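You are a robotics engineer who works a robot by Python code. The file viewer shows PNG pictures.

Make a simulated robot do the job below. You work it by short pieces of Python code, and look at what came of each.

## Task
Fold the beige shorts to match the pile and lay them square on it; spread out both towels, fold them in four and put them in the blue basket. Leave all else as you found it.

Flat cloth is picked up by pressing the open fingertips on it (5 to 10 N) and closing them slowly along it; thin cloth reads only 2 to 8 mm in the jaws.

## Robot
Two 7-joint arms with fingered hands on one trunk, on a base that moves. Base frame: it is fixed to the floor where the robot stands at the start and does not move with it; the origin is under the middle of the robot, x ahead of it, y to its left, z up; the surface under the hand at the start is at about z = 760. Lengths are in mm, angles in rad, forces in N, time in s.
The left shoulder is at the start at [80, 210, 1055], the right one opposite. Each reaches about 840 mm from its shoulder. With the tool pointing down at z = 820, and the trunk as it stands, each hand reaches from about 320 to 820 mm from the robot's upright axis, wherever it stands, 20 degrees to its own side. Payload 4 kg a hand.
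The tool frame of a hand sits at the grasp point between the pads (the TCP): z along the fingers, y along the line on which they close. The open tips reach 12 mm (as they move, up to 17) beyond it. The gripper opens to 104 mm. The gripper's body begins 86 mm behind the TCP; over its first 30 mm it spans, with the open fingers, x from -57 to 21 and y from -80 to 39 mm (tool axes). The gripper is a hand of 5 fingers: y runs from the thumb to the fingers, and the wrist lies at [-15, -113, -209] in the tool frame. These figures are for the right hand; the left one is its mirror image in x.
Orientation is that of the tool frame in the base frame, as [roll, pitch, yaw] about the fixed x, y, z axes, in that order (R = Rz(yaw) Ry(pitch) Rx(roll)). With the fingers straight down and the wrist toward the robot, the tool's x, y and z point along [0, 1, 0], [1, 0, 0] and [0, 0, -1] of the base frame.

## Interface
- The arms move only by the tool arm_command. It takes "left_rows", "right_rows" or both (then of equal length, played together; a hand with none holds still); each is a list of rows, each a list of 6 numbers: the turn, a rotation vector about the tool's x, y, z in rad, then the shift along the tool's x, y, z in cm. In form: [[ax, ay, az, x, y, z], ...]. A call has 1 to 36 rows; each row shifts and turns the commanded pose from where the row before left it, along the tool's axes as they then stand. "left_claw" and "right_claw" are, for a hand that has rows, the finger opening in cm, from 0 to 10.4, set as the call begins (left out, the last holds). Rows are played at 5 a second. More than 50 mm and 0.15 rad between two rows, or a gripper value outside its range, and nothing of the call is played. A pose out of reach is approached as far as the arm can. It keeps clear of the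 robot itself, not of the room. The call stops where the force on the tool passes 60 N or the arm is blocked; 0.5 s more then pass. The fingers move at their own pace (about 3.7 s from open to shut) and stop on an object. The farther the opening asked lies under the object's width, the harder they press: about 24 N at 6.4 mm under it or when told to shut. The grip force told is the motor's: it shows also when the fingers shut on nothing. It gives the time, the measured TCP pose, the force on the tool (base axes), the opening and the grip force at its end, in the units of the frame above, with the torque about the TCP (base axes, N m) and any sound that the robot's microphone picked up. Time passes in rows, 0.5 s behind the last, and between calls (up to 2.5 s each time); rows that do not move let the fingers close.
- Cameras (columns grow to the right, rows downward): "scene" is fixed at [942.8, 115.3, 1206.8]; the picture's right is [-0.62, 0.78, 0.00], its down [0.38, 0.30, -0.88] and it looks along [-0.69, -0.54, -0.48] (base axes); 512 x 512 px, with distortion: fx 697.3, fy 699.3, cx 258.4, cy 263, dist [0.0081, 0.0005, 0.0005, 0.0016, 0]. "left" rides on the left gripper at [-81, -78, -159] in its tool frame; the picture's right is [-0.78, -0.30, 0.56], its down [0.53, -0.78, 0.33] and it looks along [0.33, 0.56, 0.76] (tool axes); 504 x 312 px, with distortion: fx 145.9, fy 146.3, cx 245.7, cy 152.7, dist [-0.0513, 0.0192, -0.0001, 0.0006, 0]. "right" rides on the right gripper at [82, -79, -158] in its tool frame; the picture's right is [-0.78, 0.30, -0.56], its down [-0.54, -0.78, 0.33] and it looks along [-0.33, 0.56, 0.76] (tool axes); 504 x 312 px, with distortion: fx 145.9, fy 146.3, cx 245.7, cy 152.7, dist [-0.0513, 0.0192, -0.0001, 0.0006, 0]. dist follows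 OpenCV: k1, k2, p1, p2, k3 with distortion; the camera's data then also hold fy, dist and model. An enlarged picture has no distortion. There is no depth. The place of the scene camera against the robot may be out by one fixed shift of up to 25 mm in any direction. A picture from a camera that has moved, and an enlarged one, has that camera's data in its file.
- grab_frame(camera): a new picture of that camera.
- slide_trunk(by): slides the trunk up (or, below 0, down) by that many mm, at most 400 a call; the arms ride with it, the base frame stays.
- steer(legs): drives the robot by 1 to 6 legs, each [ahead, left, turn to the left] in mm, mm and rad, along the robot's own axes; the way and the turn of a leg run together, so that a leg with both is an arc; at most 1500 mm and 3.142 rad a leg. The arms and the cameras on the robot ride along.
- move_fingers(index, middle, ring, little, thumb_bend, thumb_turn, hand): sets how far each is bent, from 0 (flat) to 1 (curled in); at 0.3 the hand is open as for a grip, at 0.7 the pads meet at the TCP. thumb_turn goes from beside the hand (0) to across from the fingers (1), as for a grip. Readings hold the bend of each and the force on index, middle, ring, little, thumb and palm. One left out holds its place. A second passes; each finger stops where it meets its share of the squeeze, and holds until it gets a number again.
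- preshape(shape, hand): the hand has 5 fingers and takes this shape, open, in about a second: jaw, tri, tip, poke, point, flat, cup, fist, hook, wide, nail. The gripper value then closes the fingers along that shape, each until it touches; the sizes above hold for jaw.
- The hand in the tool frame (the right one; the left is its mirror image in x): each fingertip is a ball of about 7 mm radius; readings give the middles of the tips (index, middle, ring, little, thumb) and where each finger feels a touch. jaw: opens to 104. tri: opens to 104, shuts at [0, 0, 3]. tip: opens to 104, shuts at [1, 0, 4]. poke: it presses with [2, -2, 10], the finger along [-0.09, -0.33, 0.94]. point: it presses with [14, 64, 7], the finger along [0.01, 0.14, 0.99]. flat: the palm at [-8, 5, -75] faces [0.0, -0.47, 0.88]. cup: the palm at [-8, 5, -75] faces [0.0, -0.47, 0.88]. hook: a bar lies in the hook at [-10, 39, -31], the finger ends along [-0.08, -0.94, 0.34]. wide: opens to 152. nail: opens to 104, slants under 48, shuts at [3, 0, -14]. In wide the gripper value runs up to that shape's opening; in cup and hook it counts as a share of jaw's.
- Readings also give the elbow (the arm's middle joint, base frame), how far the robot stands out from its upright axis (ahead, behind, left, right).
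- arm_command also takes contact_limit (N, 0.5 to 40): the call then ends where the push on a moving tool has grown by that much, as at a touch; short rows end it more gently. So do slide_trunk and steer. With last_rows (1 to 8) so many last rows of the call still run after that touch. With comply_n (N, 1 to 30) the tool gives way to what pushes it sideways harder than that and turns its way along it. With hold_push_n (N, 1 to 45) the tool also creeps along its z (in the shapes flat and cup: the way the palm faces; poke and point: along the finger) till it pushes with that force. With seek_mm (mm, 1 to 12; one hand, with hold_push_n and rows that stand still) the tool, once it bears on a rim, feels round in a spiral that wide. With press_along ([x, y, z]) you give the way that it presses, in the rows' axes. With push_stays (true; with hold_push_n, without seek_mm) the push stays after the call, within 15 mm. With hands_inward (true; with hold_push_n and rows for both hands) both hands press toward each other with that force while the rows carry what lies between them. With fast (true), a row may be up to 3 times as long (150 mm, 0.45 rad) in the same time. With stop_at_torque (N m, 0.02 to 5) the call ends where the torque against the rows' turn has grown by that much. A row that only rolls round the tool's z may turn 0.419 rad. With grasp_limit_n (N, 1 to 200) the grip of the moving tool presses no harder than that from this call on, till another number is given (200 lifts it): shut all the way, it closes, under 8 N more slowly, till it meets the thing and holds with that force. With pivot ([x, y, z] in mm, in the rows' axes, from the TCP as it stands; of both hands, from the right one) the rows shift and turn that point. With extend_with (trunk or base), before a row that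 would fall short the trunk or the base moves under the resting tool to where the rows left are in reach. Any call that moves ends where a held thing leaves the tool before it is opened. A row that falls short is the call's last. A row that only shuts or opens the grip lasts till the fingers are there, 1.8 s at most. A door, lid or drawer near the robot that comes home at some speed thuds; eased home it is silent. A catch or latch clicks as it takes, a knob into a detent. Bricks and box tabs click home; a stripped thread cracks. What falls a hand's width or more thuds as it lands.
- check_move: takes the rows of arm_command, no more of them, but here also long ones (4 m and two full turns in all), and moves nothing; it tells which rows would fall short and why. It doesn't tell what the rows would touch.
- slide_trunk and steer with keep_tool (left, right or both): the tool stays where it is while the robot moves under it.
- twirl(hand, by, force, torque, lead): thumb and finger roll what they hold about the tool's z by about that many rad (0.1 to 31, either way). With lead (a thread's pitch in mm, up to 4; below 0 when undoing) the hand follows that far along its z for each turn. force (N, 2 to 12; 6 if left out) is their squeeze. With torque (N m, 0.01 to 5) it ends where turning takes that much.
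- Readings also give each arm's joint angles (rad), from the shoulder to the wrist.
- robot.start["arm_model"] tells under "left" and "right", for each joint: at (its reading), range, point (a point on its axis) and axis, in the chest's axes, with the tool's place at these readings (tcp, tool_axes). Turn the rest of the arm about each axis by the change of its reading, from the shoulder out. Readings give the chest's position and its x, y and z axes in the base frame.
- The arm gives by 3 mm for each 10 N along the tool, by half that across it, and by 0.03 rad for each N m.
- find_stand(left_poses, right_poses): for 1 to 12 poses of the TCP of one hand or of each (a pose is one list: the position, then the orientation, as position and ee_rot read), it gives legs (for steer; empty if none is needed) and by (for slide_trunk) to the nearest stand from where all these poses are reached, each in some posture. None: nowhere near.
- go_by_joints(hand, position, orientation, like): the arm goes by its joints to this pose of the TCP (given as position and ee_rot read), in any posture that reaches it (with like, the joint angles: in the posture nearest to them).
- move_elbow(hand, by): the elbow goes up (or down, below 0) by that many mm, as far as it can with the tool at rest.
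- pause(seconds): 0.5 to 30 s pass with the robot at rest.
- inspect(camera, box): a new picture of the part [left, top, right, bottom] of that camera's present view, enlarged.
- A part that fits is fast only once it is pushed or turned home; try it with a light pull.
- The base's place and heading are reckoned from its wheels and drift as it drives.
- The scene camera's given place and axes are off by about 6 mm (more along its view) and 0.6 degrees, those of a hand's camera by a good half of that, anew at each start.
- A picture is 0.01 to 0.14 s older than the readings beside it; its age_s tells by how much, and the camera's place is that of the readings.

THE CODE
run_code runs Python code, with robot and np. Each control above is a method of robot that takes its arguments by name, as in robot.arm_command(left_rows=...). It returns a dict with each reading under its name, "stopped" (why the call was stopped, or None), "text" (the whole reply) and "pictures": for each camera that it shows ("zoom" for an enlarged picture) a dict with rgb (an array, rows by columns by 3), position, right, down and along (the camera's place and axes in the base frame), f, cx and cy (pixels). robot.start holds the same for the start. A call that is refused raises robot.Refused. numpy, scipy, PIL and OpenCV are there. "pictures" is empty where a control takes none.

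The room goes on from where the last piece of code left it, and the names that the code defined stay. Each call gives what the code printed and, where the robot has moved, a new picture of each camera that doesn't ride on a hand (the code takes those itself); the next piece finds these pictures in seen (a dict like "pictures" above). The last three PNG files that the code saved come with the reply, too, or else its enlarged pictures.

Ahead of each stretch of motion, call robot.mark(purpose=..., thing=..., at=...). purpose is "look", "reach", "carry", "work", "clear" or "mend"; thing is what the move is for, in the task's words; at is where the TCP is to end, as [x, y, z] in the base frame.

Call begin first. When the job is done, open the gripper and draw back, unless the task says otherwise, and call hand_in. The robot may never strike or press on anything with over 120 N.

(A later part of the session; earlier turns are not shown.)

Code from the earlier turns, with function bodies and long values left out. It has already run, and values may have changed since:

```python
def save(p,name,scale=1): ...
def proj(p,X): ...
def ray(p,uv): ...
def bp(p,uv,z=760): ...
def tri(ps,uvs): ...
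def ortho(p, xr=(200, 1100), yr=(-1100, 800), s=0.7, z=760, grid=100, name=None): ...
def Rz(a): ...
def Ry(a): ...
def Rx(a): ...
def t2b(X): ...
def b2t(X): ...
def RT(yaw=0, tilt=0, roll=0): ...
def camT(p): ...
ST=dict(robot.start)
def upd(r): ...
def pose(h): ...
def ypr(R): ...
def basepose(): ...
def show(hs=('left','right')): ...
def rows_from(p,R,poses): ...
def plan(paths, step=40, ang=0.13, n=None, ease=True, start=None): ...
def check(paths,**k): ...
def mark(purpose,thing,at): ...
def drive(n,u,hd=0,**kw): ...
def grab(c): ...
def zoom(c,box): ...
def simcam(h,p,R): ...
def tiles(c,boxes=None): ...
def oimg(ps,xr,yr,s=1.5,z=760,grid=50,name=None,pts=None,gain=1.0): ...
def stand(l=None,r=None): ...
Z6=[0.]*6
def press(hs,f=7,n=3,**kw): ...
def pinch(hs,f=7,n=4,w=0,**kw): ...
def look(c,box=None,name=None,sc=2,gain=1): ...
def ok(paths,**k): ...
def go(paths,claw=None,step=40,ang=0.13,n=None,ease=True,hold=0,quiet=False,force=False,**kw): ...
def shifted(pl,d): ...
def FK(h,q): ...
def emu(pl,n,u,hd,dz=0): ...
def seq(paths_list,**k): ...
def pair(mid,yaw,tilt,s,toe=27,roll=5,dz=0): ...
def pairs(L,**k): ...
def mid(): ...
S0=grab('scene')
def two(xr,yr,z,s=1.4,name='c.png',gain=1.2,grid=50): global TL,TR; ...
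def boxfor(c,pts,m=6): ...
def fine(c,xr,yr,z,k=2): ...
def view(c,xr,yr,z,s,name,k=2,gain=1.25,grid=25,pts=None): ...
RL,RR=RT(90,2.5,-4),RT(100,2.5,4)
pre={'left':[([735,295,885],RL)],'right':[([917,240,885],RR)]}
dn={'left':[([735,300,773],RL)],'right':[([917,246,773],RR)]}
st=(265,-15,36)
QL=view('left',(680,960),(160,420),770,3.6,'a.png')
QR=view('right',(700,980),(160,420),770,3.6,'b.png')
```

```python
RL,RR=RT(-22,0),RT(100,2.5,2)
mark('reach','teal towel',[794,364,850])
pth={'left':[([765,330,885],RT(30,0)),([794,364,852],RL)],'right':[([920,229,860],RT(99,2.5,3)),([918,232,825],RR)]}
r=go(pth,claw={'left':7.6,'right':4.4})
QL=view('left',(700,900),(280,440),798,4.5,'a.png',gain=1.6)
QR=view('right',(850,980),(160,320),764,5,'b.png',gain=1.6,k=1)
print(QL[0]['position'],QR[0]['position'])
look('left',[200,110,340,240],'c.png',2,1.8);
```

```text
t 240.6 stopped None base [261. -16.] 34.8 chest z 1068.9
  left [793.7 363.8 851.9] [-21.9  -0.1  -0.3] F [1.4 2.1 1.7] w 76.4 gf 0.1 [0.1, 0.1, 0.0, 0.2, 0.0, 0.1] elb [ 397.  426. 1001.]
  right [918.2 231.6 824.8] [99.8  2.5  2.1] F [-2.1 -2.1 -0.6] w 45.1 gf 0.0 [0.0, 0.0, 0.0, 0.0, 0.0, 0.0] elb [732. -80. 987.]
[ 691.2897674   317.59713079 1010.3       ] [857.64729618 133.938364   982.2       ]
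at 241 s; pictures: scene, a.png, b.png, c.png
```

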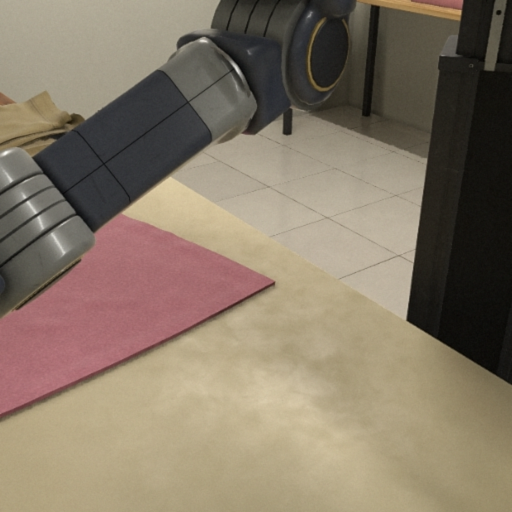

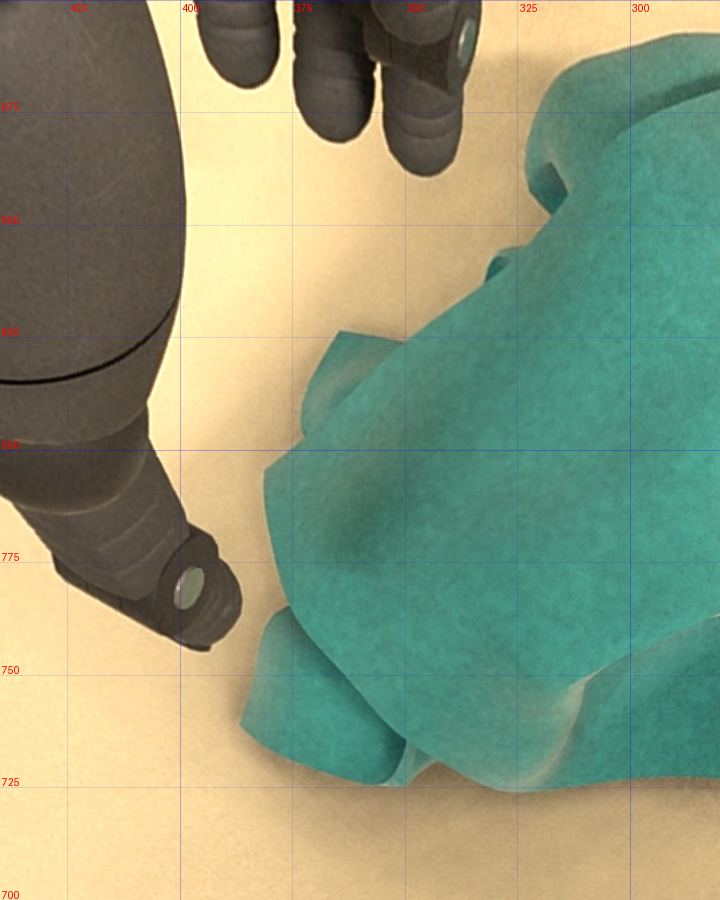

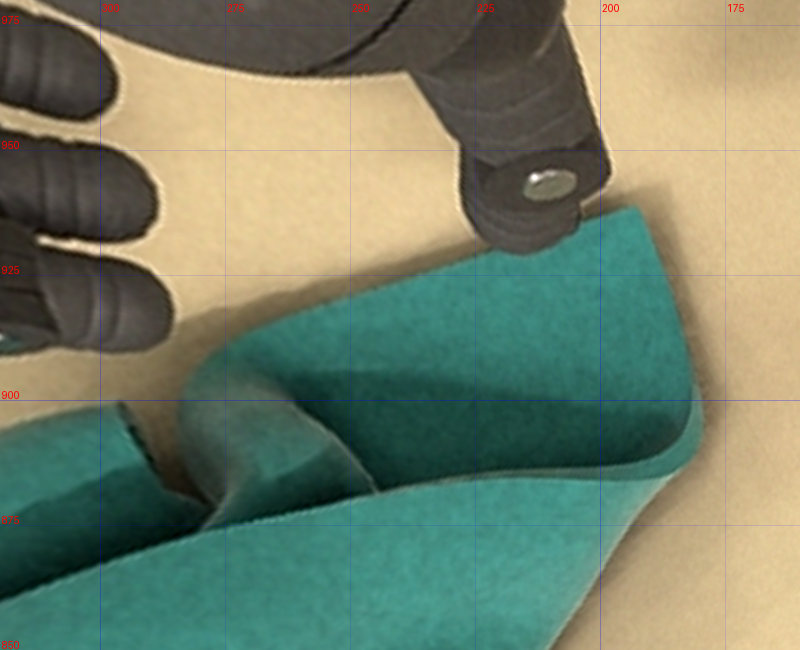

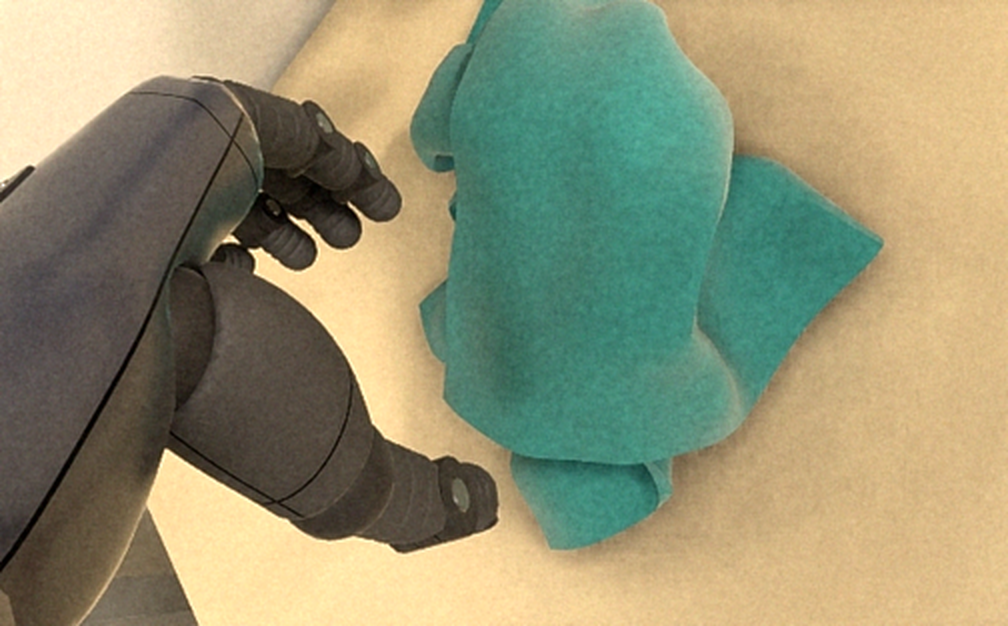

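```python
mark('reach','teal towel',[794,365,801])
r=go({'left':[([794,365,801],RL)],'right':[([917,232,776],RR)]},step=16)
look('left',[200,110,340,240],'c.png',2,1.8);
r=upd(robot.arm_command(left_rows=[Z6]*6,left_claw=0))
r=press(('right',),8,n=3)
r=pinch(('right',),8,n=3)
show(); print(ST['left_fingertips'],ST['right_fingertips'])
look('left',[200,110,340,240],'a.png',2,1.8);look('right',[170,120,310,240],'b.png',2,1.8);
```

```text
t 242.1 stopped None base [261. -16.] 34.8 chest z 1069.0
  left [794.2 365.1 801. ] [-22.2   0.    0.3] F [2.1 0.5 2.4] w 76.4 gf 0.1 [0.0, 0.0, 0.1, 0.1, 0.1, 0.0] elb [393. 420. 974.]
  right [917.2 231.8 776.3] [99.8  2.5  2.1] F [-0.3 -0.7  2.4] w 44.8 gf 0.2 [0.0, 0.0, 0.1, 0.0, 0.1, 0.0] elb [724. -75. 967.]
t 247.4 stopped None base [261. -17.] 34.8 chest z 1069.0
  right [916.7 232.5 774.9] [100.3   2.3   2. ] F [-1.8 -1.5  7.4] w 44.2 gf 0.1 [0.0, 0.0, 0.1, 0.0, 0.0, 0.0] elb [724. -72. 968.]
t 250.1 stopped None base [261. -16.] 34.8 chest z 1069.0
  right [916.7 232.5 775.1] [100.3   2.7   1.9] F [-0.6 -0.9  8.9] w 0.0 gf 24.1 [0.1, 0.0, 0.0, 0.0, 0.1, 0.0] elb [723. -73. 967.]
t 250.1 stopped None base [261. -16.] 34.8 chest z 1069.0
  left [793.9 365.  801.8] [-22.2   0.    0.3] F [2.  0.4 1.9] w 0.0 gf 23.9 [0.0, 0.0, 0.0, 0.0, 0.0, 0.0] elb [394. 419. 974.]
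  right [916.7 232.5 775.1] [100.3   2.7   1.9] F [-0.6 -0.9  8.9] w 0.0 gf 24.1 [0.1, 0.0, 0.0, 0.0, 0.1, 0.0] elb [723. -73. 967.]
[[-5.8, 8.6, 6.3], [11.2, 4.0, 4.9], [26.9, -0.1, 1.0], [43.2, 1.6, -12.3], [0.0, -9.2, 4.1]] [[6.9, 6.1, 5.1], [-11.4, 4.9, 4.4], [-28.1, 0.6, 0.1], [-42.6, 2.3, -11.9], [-1.1, -11.2, 3.7]]
at 250 s; pictures: scene, c.png, a.png, b.png
```

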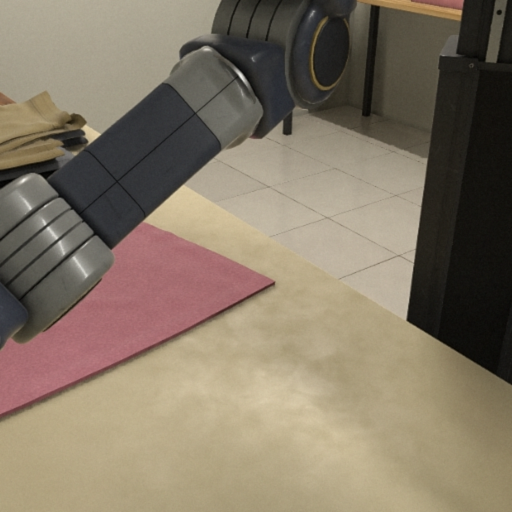

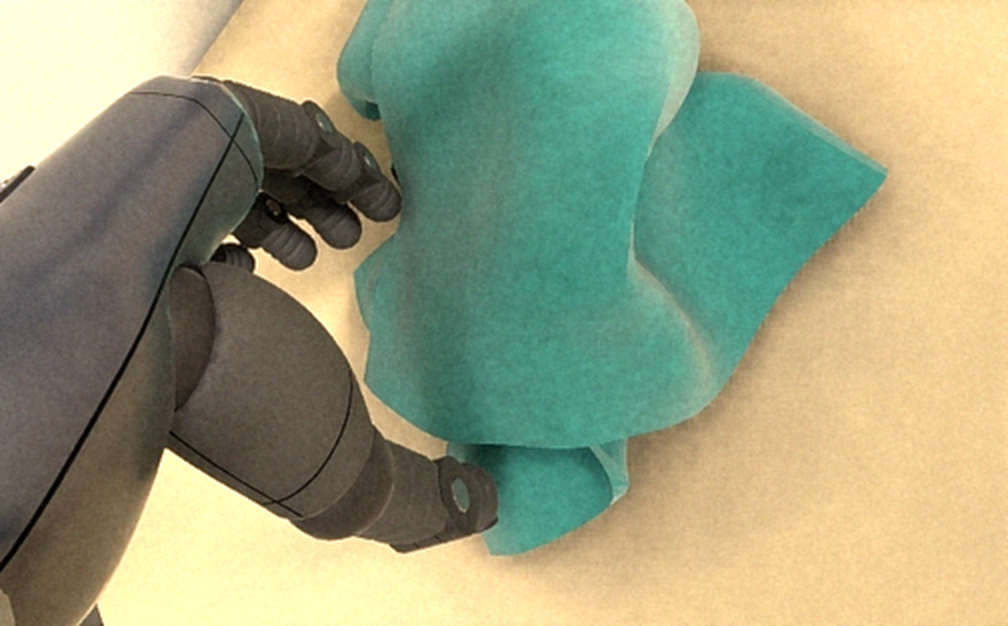

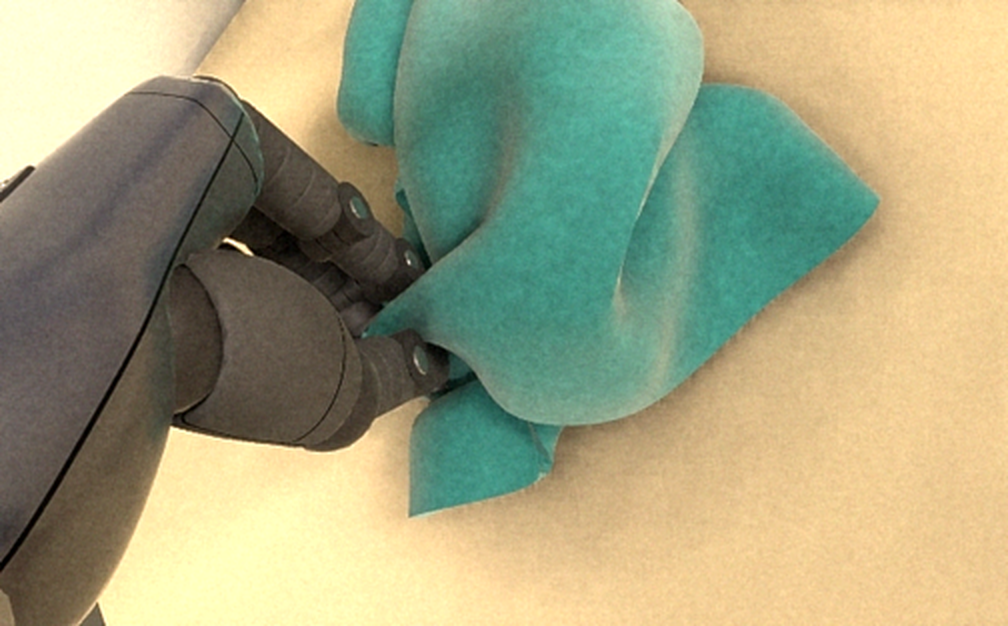

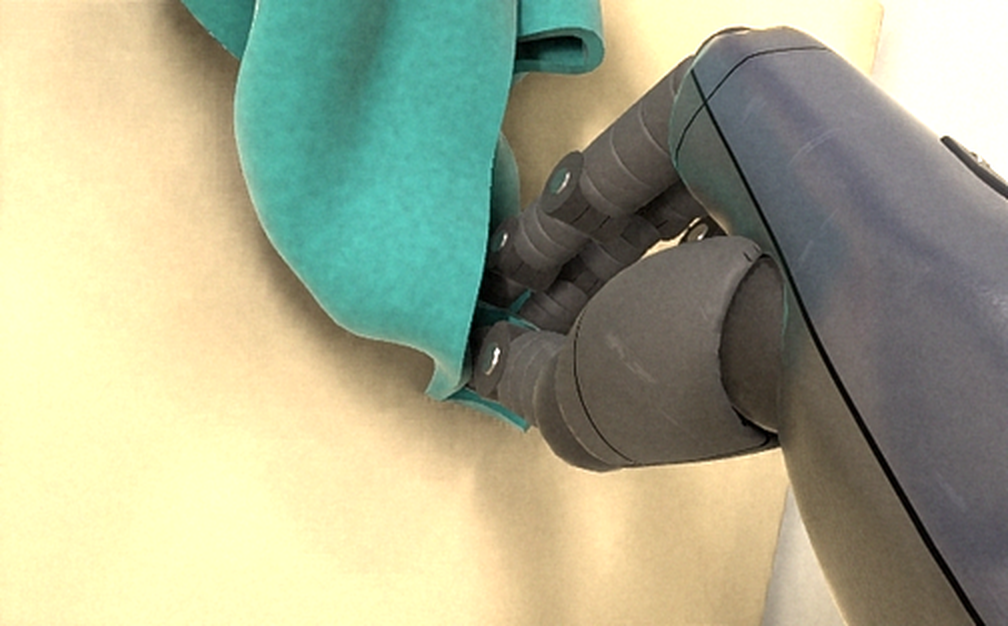

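```python
mark('work','teal towel',[790,215,1270])
pth={'left':[([792,367,860],RL),([720,385,1000],RT(-18)),([660,402,1120],RT(-15))],'right':[([915,230,835],RT(98,2,2)),([850,220,990],RT(72)),([792,212,1112],RT(52))]}
print(ok(pth,step=30))
r=go(pth,step=30)
r=upd(robot.slide_trunk(by=150)); show()
look('left');look('right');
```

```text
(True, 'every row is in reach\nleft ')
t 254.2 stopped None base [261. -17.] 34.8 chest z 1067.7
  left [ 659.8  401.7 1118.5] [-15.   -0.1   0. ] F [ 2.2 -0.4  0.1] w 0.0 gf 23.7 [0.0, 0.1, 0.0, 0.1, 0.0, 0.1] elb [ 328.  470. 1130.]
  right [ 790.2  213.3 1108. ] [52.1 -0.3 -0.1] F [-0.8 -1.5 -0.5] w 0.0 gf 23.6 [0.1, 0.0, 0.1, 0.1, 0.0, 0.1] elb [ 745. -105. 1113.]
t 256.7 stopped None base [261. -17.] 34.8 chest z 1219.2
  left [ 660.6  402.7 1268. ] [-14.9  -0.1   0. ] F [-0.2  2.2  0.3] w 0.0 gf 23.7 [0.0, 0.0, 0.0, 0.0, 0.1, 0.1] elb [ 326.  471. 1281.]
  right [ 791.4  214.1 1256.6] [52.1 -0.3 -0.1] F [-1.3 -1.9  0.3] w 0.0 gf 24.1 [0.0, 0.0, 0.0, 0.0, 0.0, 0.0] elb [ 744. -107. 1264.]
at 258 s; pictures: scene, left.png, right.png
```

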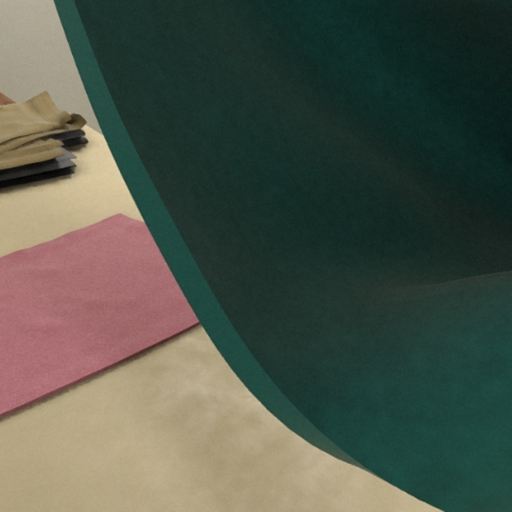

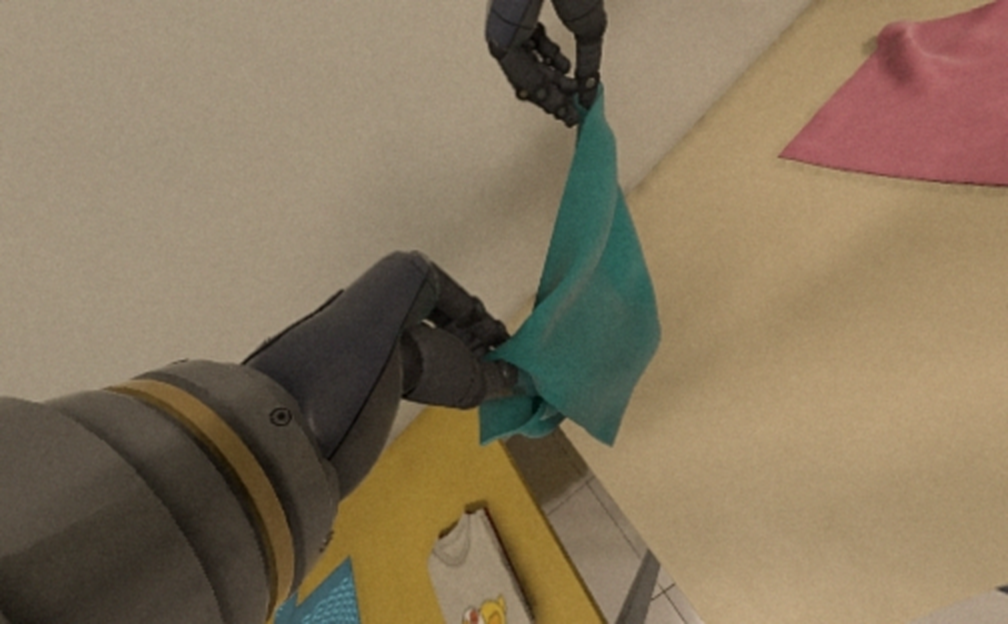

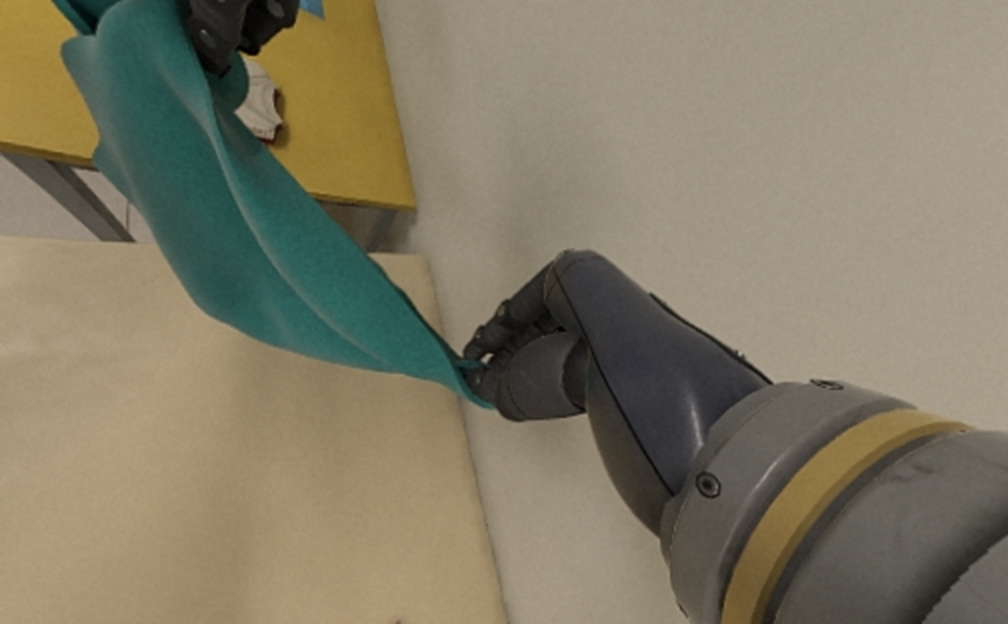

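```python
look('left',[215,130,345,240],'a.png',2,1.9);look('right',[10,0,200,180],'b.png',2,1.8);look('left',[250,20,350,130],'c.png',2,1.9);
```

```text
at 258 s; pictures: a.png, b.png, c.png
```

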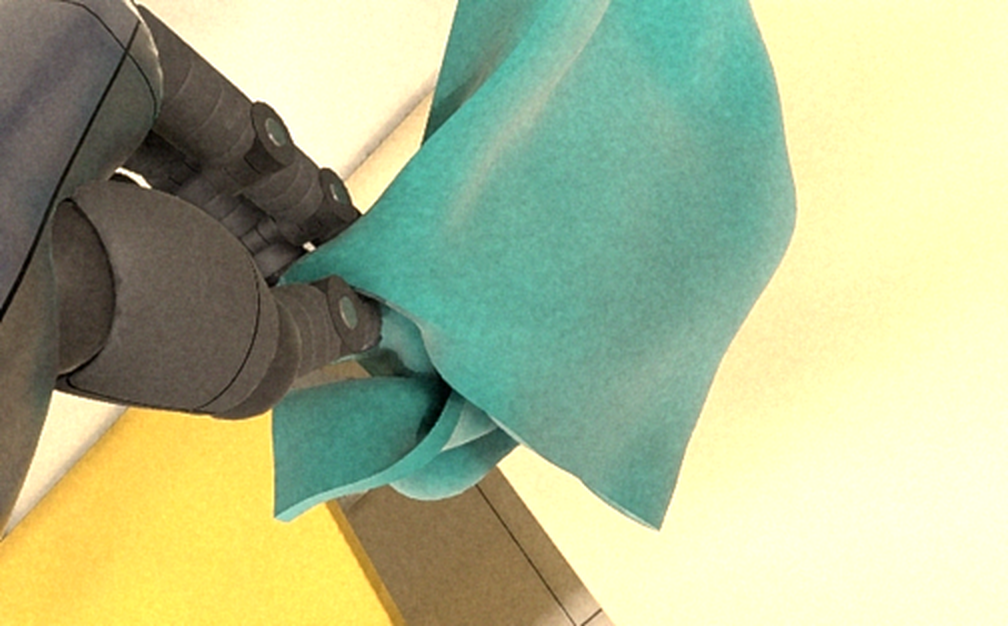

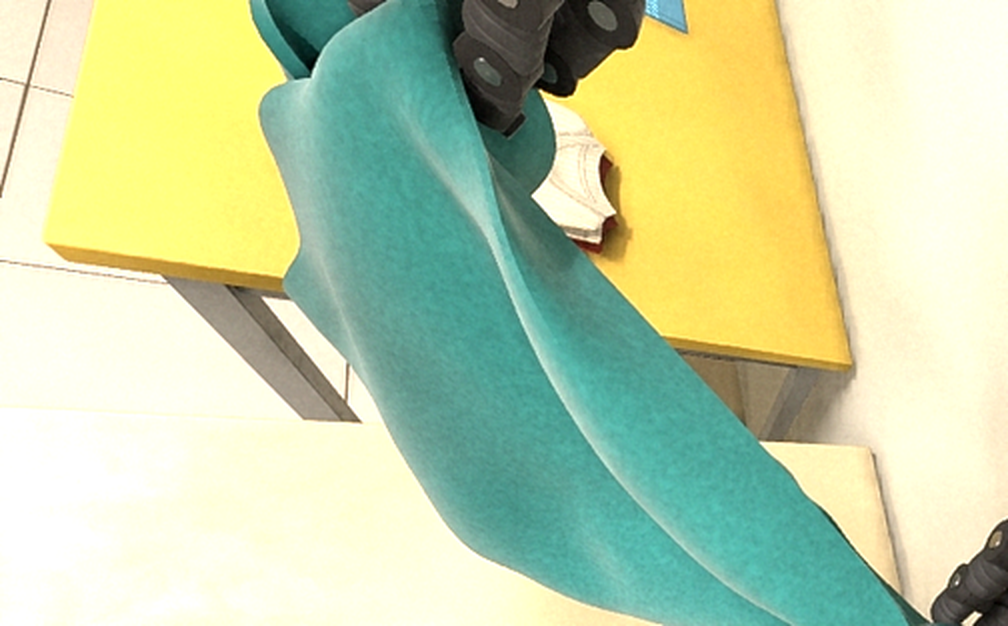

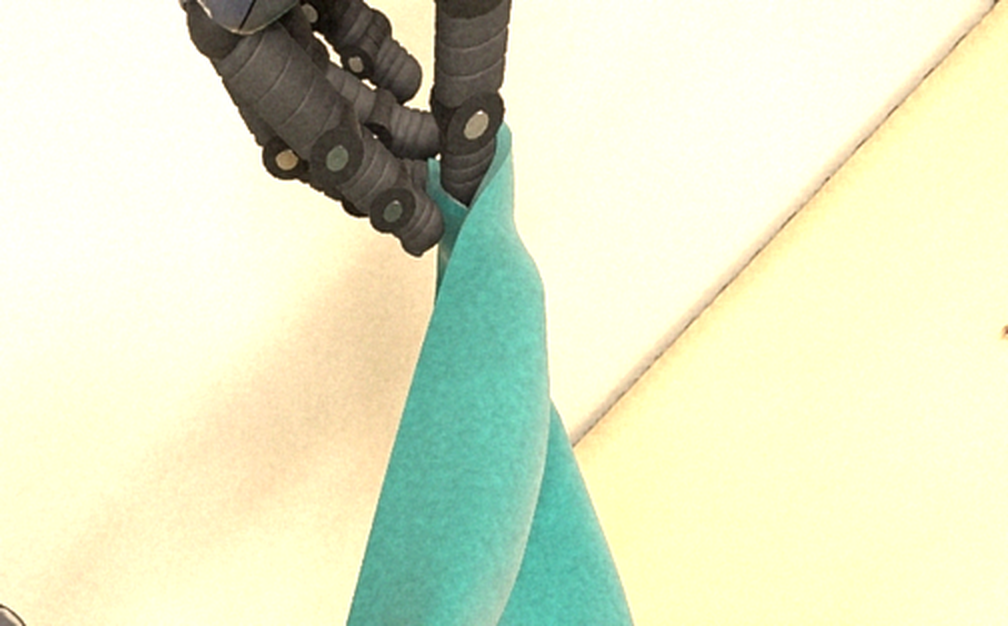

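```python
mark('mend','teal towel',[600,-30,1300])
r=drive(40,90,0)
pl,Rl=pose('left'); pr,Rr=pose('right')
pth={'left':[([590,130,1290],RT(-55))],'right':[([600,-20,1305],RT(25))]}
print(ok(pth))
r=go(pth,step=25)
r=upd(robot.arm_command(left_rows=[Z6]*3,left_claw=6))
pth={'left':[([570,200,1270],RT(-50,5)),([520,230,1100],RT(-45,30))]}
r=go(pth,step=35)
r=upd(robot.pause(seconds=2))
look('left');look('right');
```

```text
leg [-182.278  170.487   -0.607]
t 261.1 stopped None base [40. 93.] 0.4 chest z 1219.3
  left [ 604.3  212.  1269. ] [-49.2  -0.    0. ] F [ 1.2 -0.2  1.3] w 0.0 gf 23.5 [0.1, 0.0, 0.0, 0.0, 0.1, 0.1] elb [ 368.  457. 1282.]
  right [ 605.8  -17.6 1257.7] [17.8 -0.3 -0.1] F [-1.2  2.2  0.5] w 0.0 gf 24.1 [0.0, 0.0, 0.0, 0.1, 0.1, 0.1] elb [ 387. -256. 1265.]
(True, 'every row is in reach\nleft ')
t 263.0 stopped None base [40. 93.] 0.4 chest z 1218.9
  left [ 589.6  129.4 1289.9] [-54.9   0.    0. ] F [0.5 1.4 0.2] w 0.0 gf 23.7 [0.0, 0.0, 0.0, 0.1, 0.1, 0.1] elb [ 387.  406. 1303.]
  right [ 599.9  -20.8 1305. ] [25.1  0.1 -0.2] F [-1.7  0.2 -1.4] w 0.0 gf 24.1 [0.0, 0.0, 0.1, 0.1, 0.0, 0.1] elb [ 386. -247. 1291.]
t 267.2 stopped None base [40. 93.] 0.4 chest z 1219.9
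  left [ 520.3  230.5 1099.8] [-45.2  30.   -0.1] F [-0.3 -1.9  0.4] w 59.1 gf 0.1 [0.0, 0.0, 0.0, 0.0, 0.0, 0.1] elb [ 203.  506. 1018.]
at 270 s; pictures: scene, left.png, right.png
```

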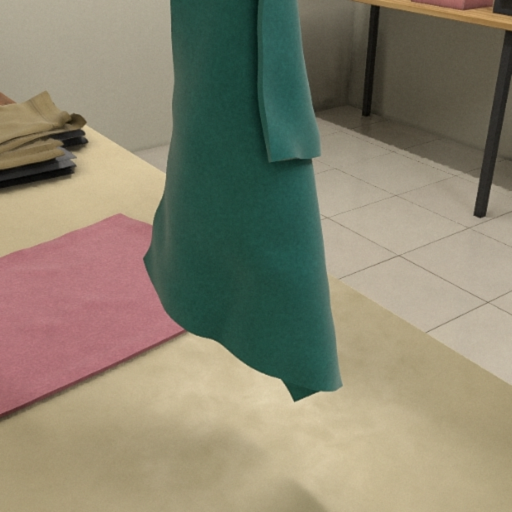

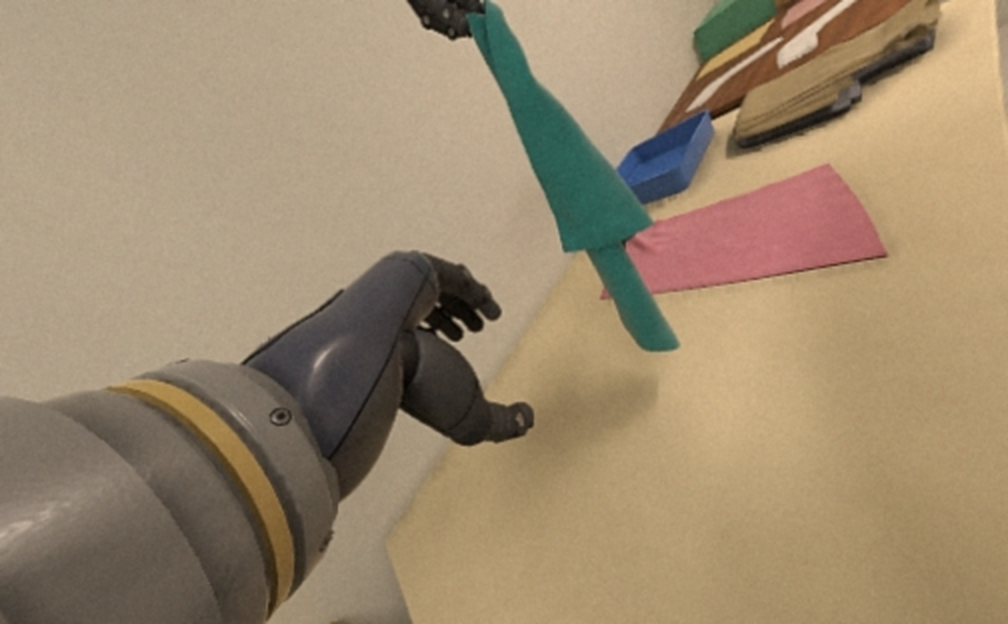

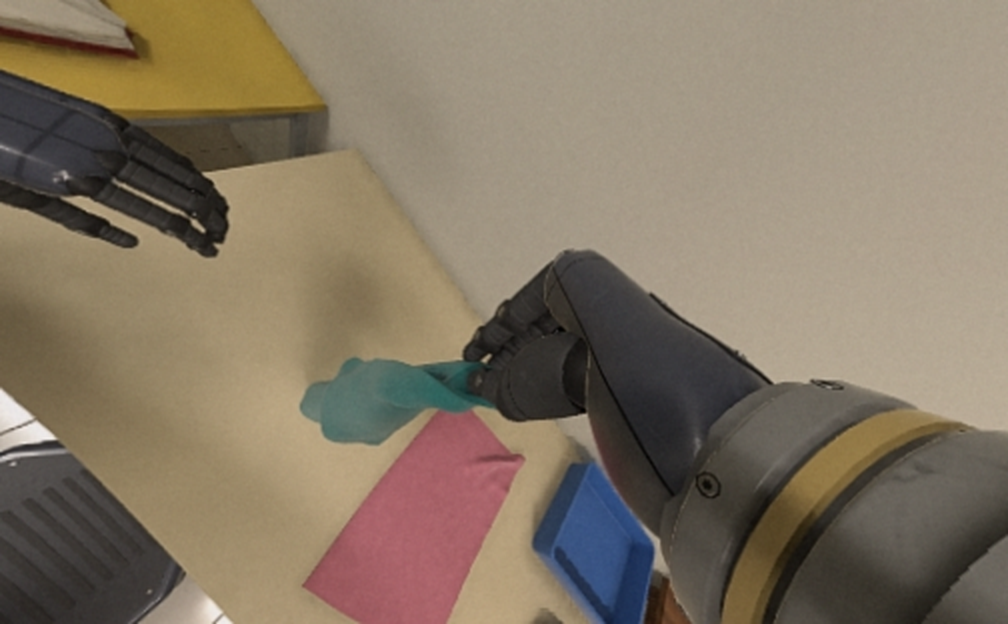

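```python
for i in range(1): ZL=zoom('left',[235,50,355,180])
ZS=zoom('scene',[200,0,400,200]); ZR=zoom('right',[140,160,260,240])
for q,nm in [(ZL,'a.png'),(ZS,'b.png'),(ZR,'c.png')]: save(dict(rgb=np.clip(q['rgb']*1.7,0,255)),nm,2)
print(ZL['position'],ZR['position'])
```

```text
[ 359.00361297  277.65728132 1197.7       ] [ 492.9401325   21.523842  1462.7      ]
at 273 s; pictures: a.png, b.png, c.png
```

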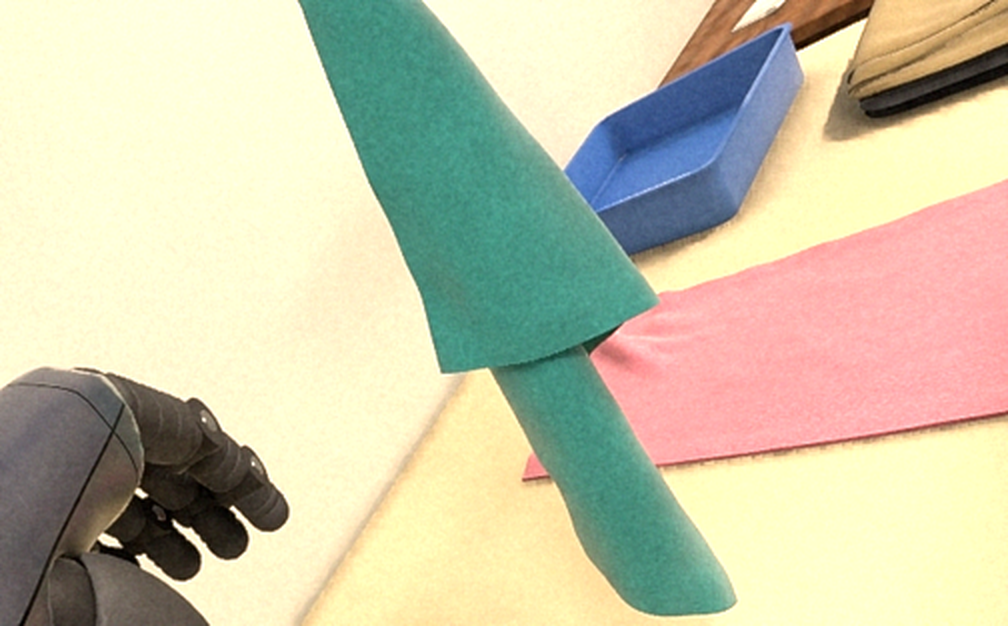

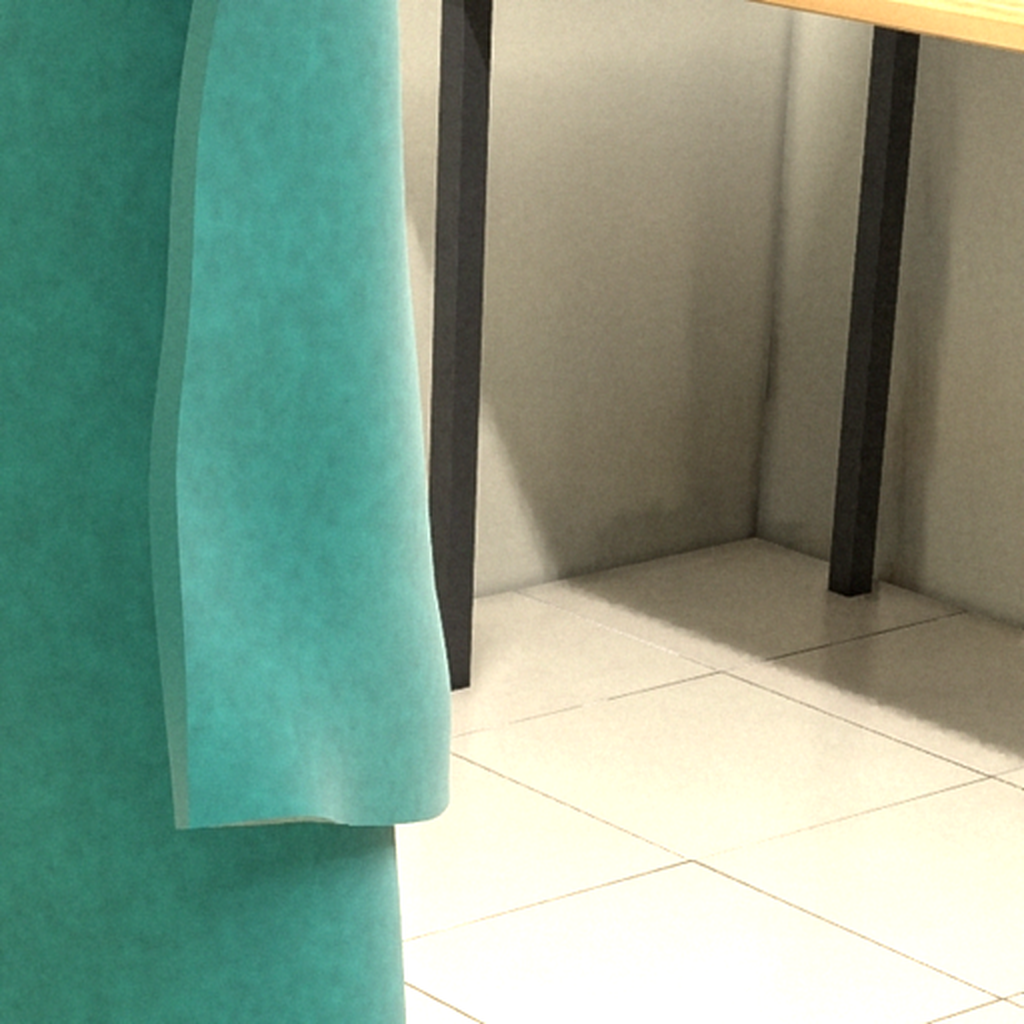

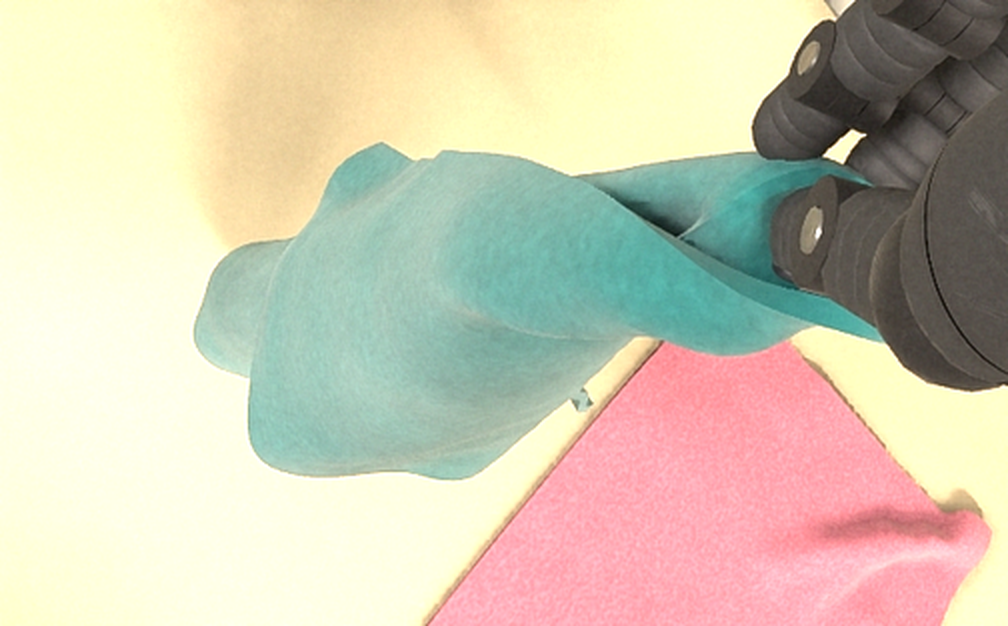

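```python
h=lambda *a: tuple(np.array(a)/2)
print('D LR',tri([ZL,ZR],[h(441,373),h(385,143)]),'\nD LS',tri([ZL,ZS],[h(441,373),h(177,828)]),'\nD RS',tri([ZR,ZS],[h(385,143),h(177,828)]))
print('E LR',tri([ZL,ZR],[h(658,302),h(255,452)]),'\nE LS',tri([ZL,ZS],[h(658,302),h(447,810)]))
print('hem up LS',tri([ZL,ZS],[h(420,290),h(152,520)]),tri([ZL,ZS],[h(378,195),h(180,130)]))
# scene offset from pink corners
q=grab('left'); print('pink L',bp(q,[h(886,256),h(829,165)],763).round(),'pink S',bp(S0,[(274,284),(120,214)],763).round())
S1=grab('scene'); save(S1,'a.png',2)
for uv in [(143,260),(297,401),(341,386)]:
    d=ray(S1,np.array([uv]))[0];o=S1['position']; print(uv,[np.round(o+d*(u-o[1])/d[1]).tolist() for u in (-130,-70,0,50)])
```

```text
D LR (array([ 615.61228592,   36.02005464, 1041.64266459]), [2.0500348180041272, 2.05003481800417]) 
D LS (array([ 636.99881835,   15.10056972, 1039.63791374]), [10.093218415511165, 10.093218415510952]) 
D RS (array([ 626.86935762,   24.12250005, 1046.45399327]), [17.303077280849347, 17.30307728084948])
E LR (array([ 532.1472388 ,  -24.21955207, 1014.8878598 ]), [2.080858280058369, 2.0808582800583917]) 
E LS (array([ 546.22835637,  -46.33870429, 1008.17276506]), [6.271293122831114, 6.271293122831081])
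hem up LS (array([ 6.32115001e+02, -5.89619430e-01,  1.07965973e+03]), [4.712191524705184, 4.712191524705336]) (array([ 625.20173913,   -5.40740321, 1130.0997652 ]), [0.46762902950242435, 0.46762902950247964])
pink L [[ 396. -214.  763.]
 [ 464. -494.  763.]] pink S [[ 413. -238.  763.]
 [ 475. -545.  763.]]
(143, 260) [[642.0, -130.0, 917.0], [670.0, -70.0, 952.0], [704.0, 0.0, 993.0], [727.0, 50.0, 1022.0]]
(297, 401) [[460.0, -130.0, 671.0], [511.0, -70.0, 736.0], [570.0, 0.0, 812.0], [612.0, 50.0, 866.0]]
(341, 386) [[390.0, -130.0, 660.0], [449.0, -70.0, 726.0], [518.0, 0.0, 804.0], [567.0, 50.0, 859.0]]
at 276 s; pictures: a.png
```

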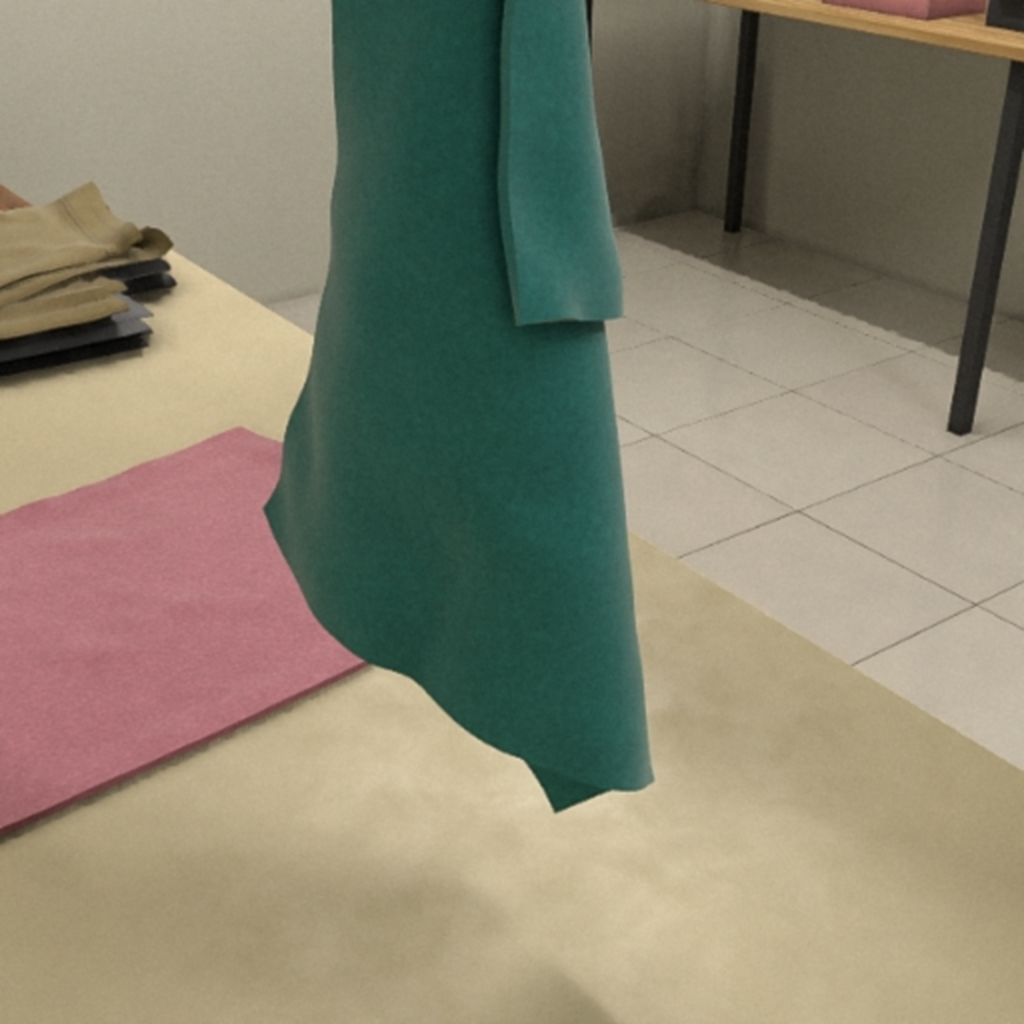

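```python
for yw,rl in [(-54,-55),(-45,-55),(-50,-45)]:
    RL=RT(yw,0,rl)
    print(yw,rl,ok({'left':[([610,170,1085],RT(yw,10,rl/2)),([650,68,1066],RL),([598,21,1057],RL)]}))
```

```text
-54 -55 (False, 'left hand would fall short: row 10 (row 10: joint 4 at its end (1 is at the shoulder); short by 18.0 mm and 0.052 rad; another posture of the arm reaches the last pose; with extend_with the robot looks for a place from which the rows are in reach)\nleft ')
-45 -55 (True, 'every row is in reach\nleft ')
-50 -45 (True, 'every row is in reach\nleft ')
at 276 s; pictures: scene
```

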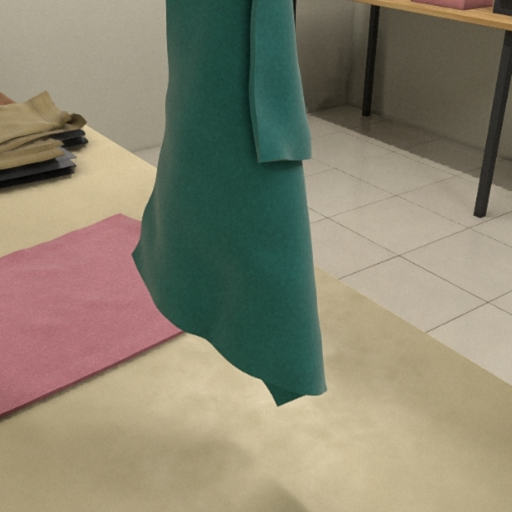

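```python
RL=RT(-50,0,-48)
mark('reach','teal towel',[598,21,1057])
r=go({'left':[([610,170,1085],RT(-48,10,-22)),([648,66,1066],RL)]},claw={'left':5.2},step=30)
ZL=zoom('left',[220,100,360,240]); ZR=zoom('right',[140,140,270,240]); ZS=zoom('scene',[150,0,400,250])
for q,nm in [(ZL,'a.png'),(ZS,'b.png'),(ZR,'c.png')]: save(dict(rgb=np.clip(q['rgb']*1.5,0,255)),nm,2)
print(ZL['position'],ZR['position'])
```

```text
t 278.4 stopped None base [40. 93.] 0.4 chest z 1218.3
  left [ 649.1   66.4 1066.6] [-49.9  -0.  -48. ] F [ 1.3 -1.1  0.3] w 51.5 gf 0.0 [0.1, 0.1, 0.0, 0.0, 0.1, 0.0] elb [ 411.  337. 1156.]
[ 647.01447551  166.65280818 1232.3       ] [ 493.0587357    20.72638775 1462.6       ]
at 279 s; pictures: scene, a.png, b.png, c.png
```

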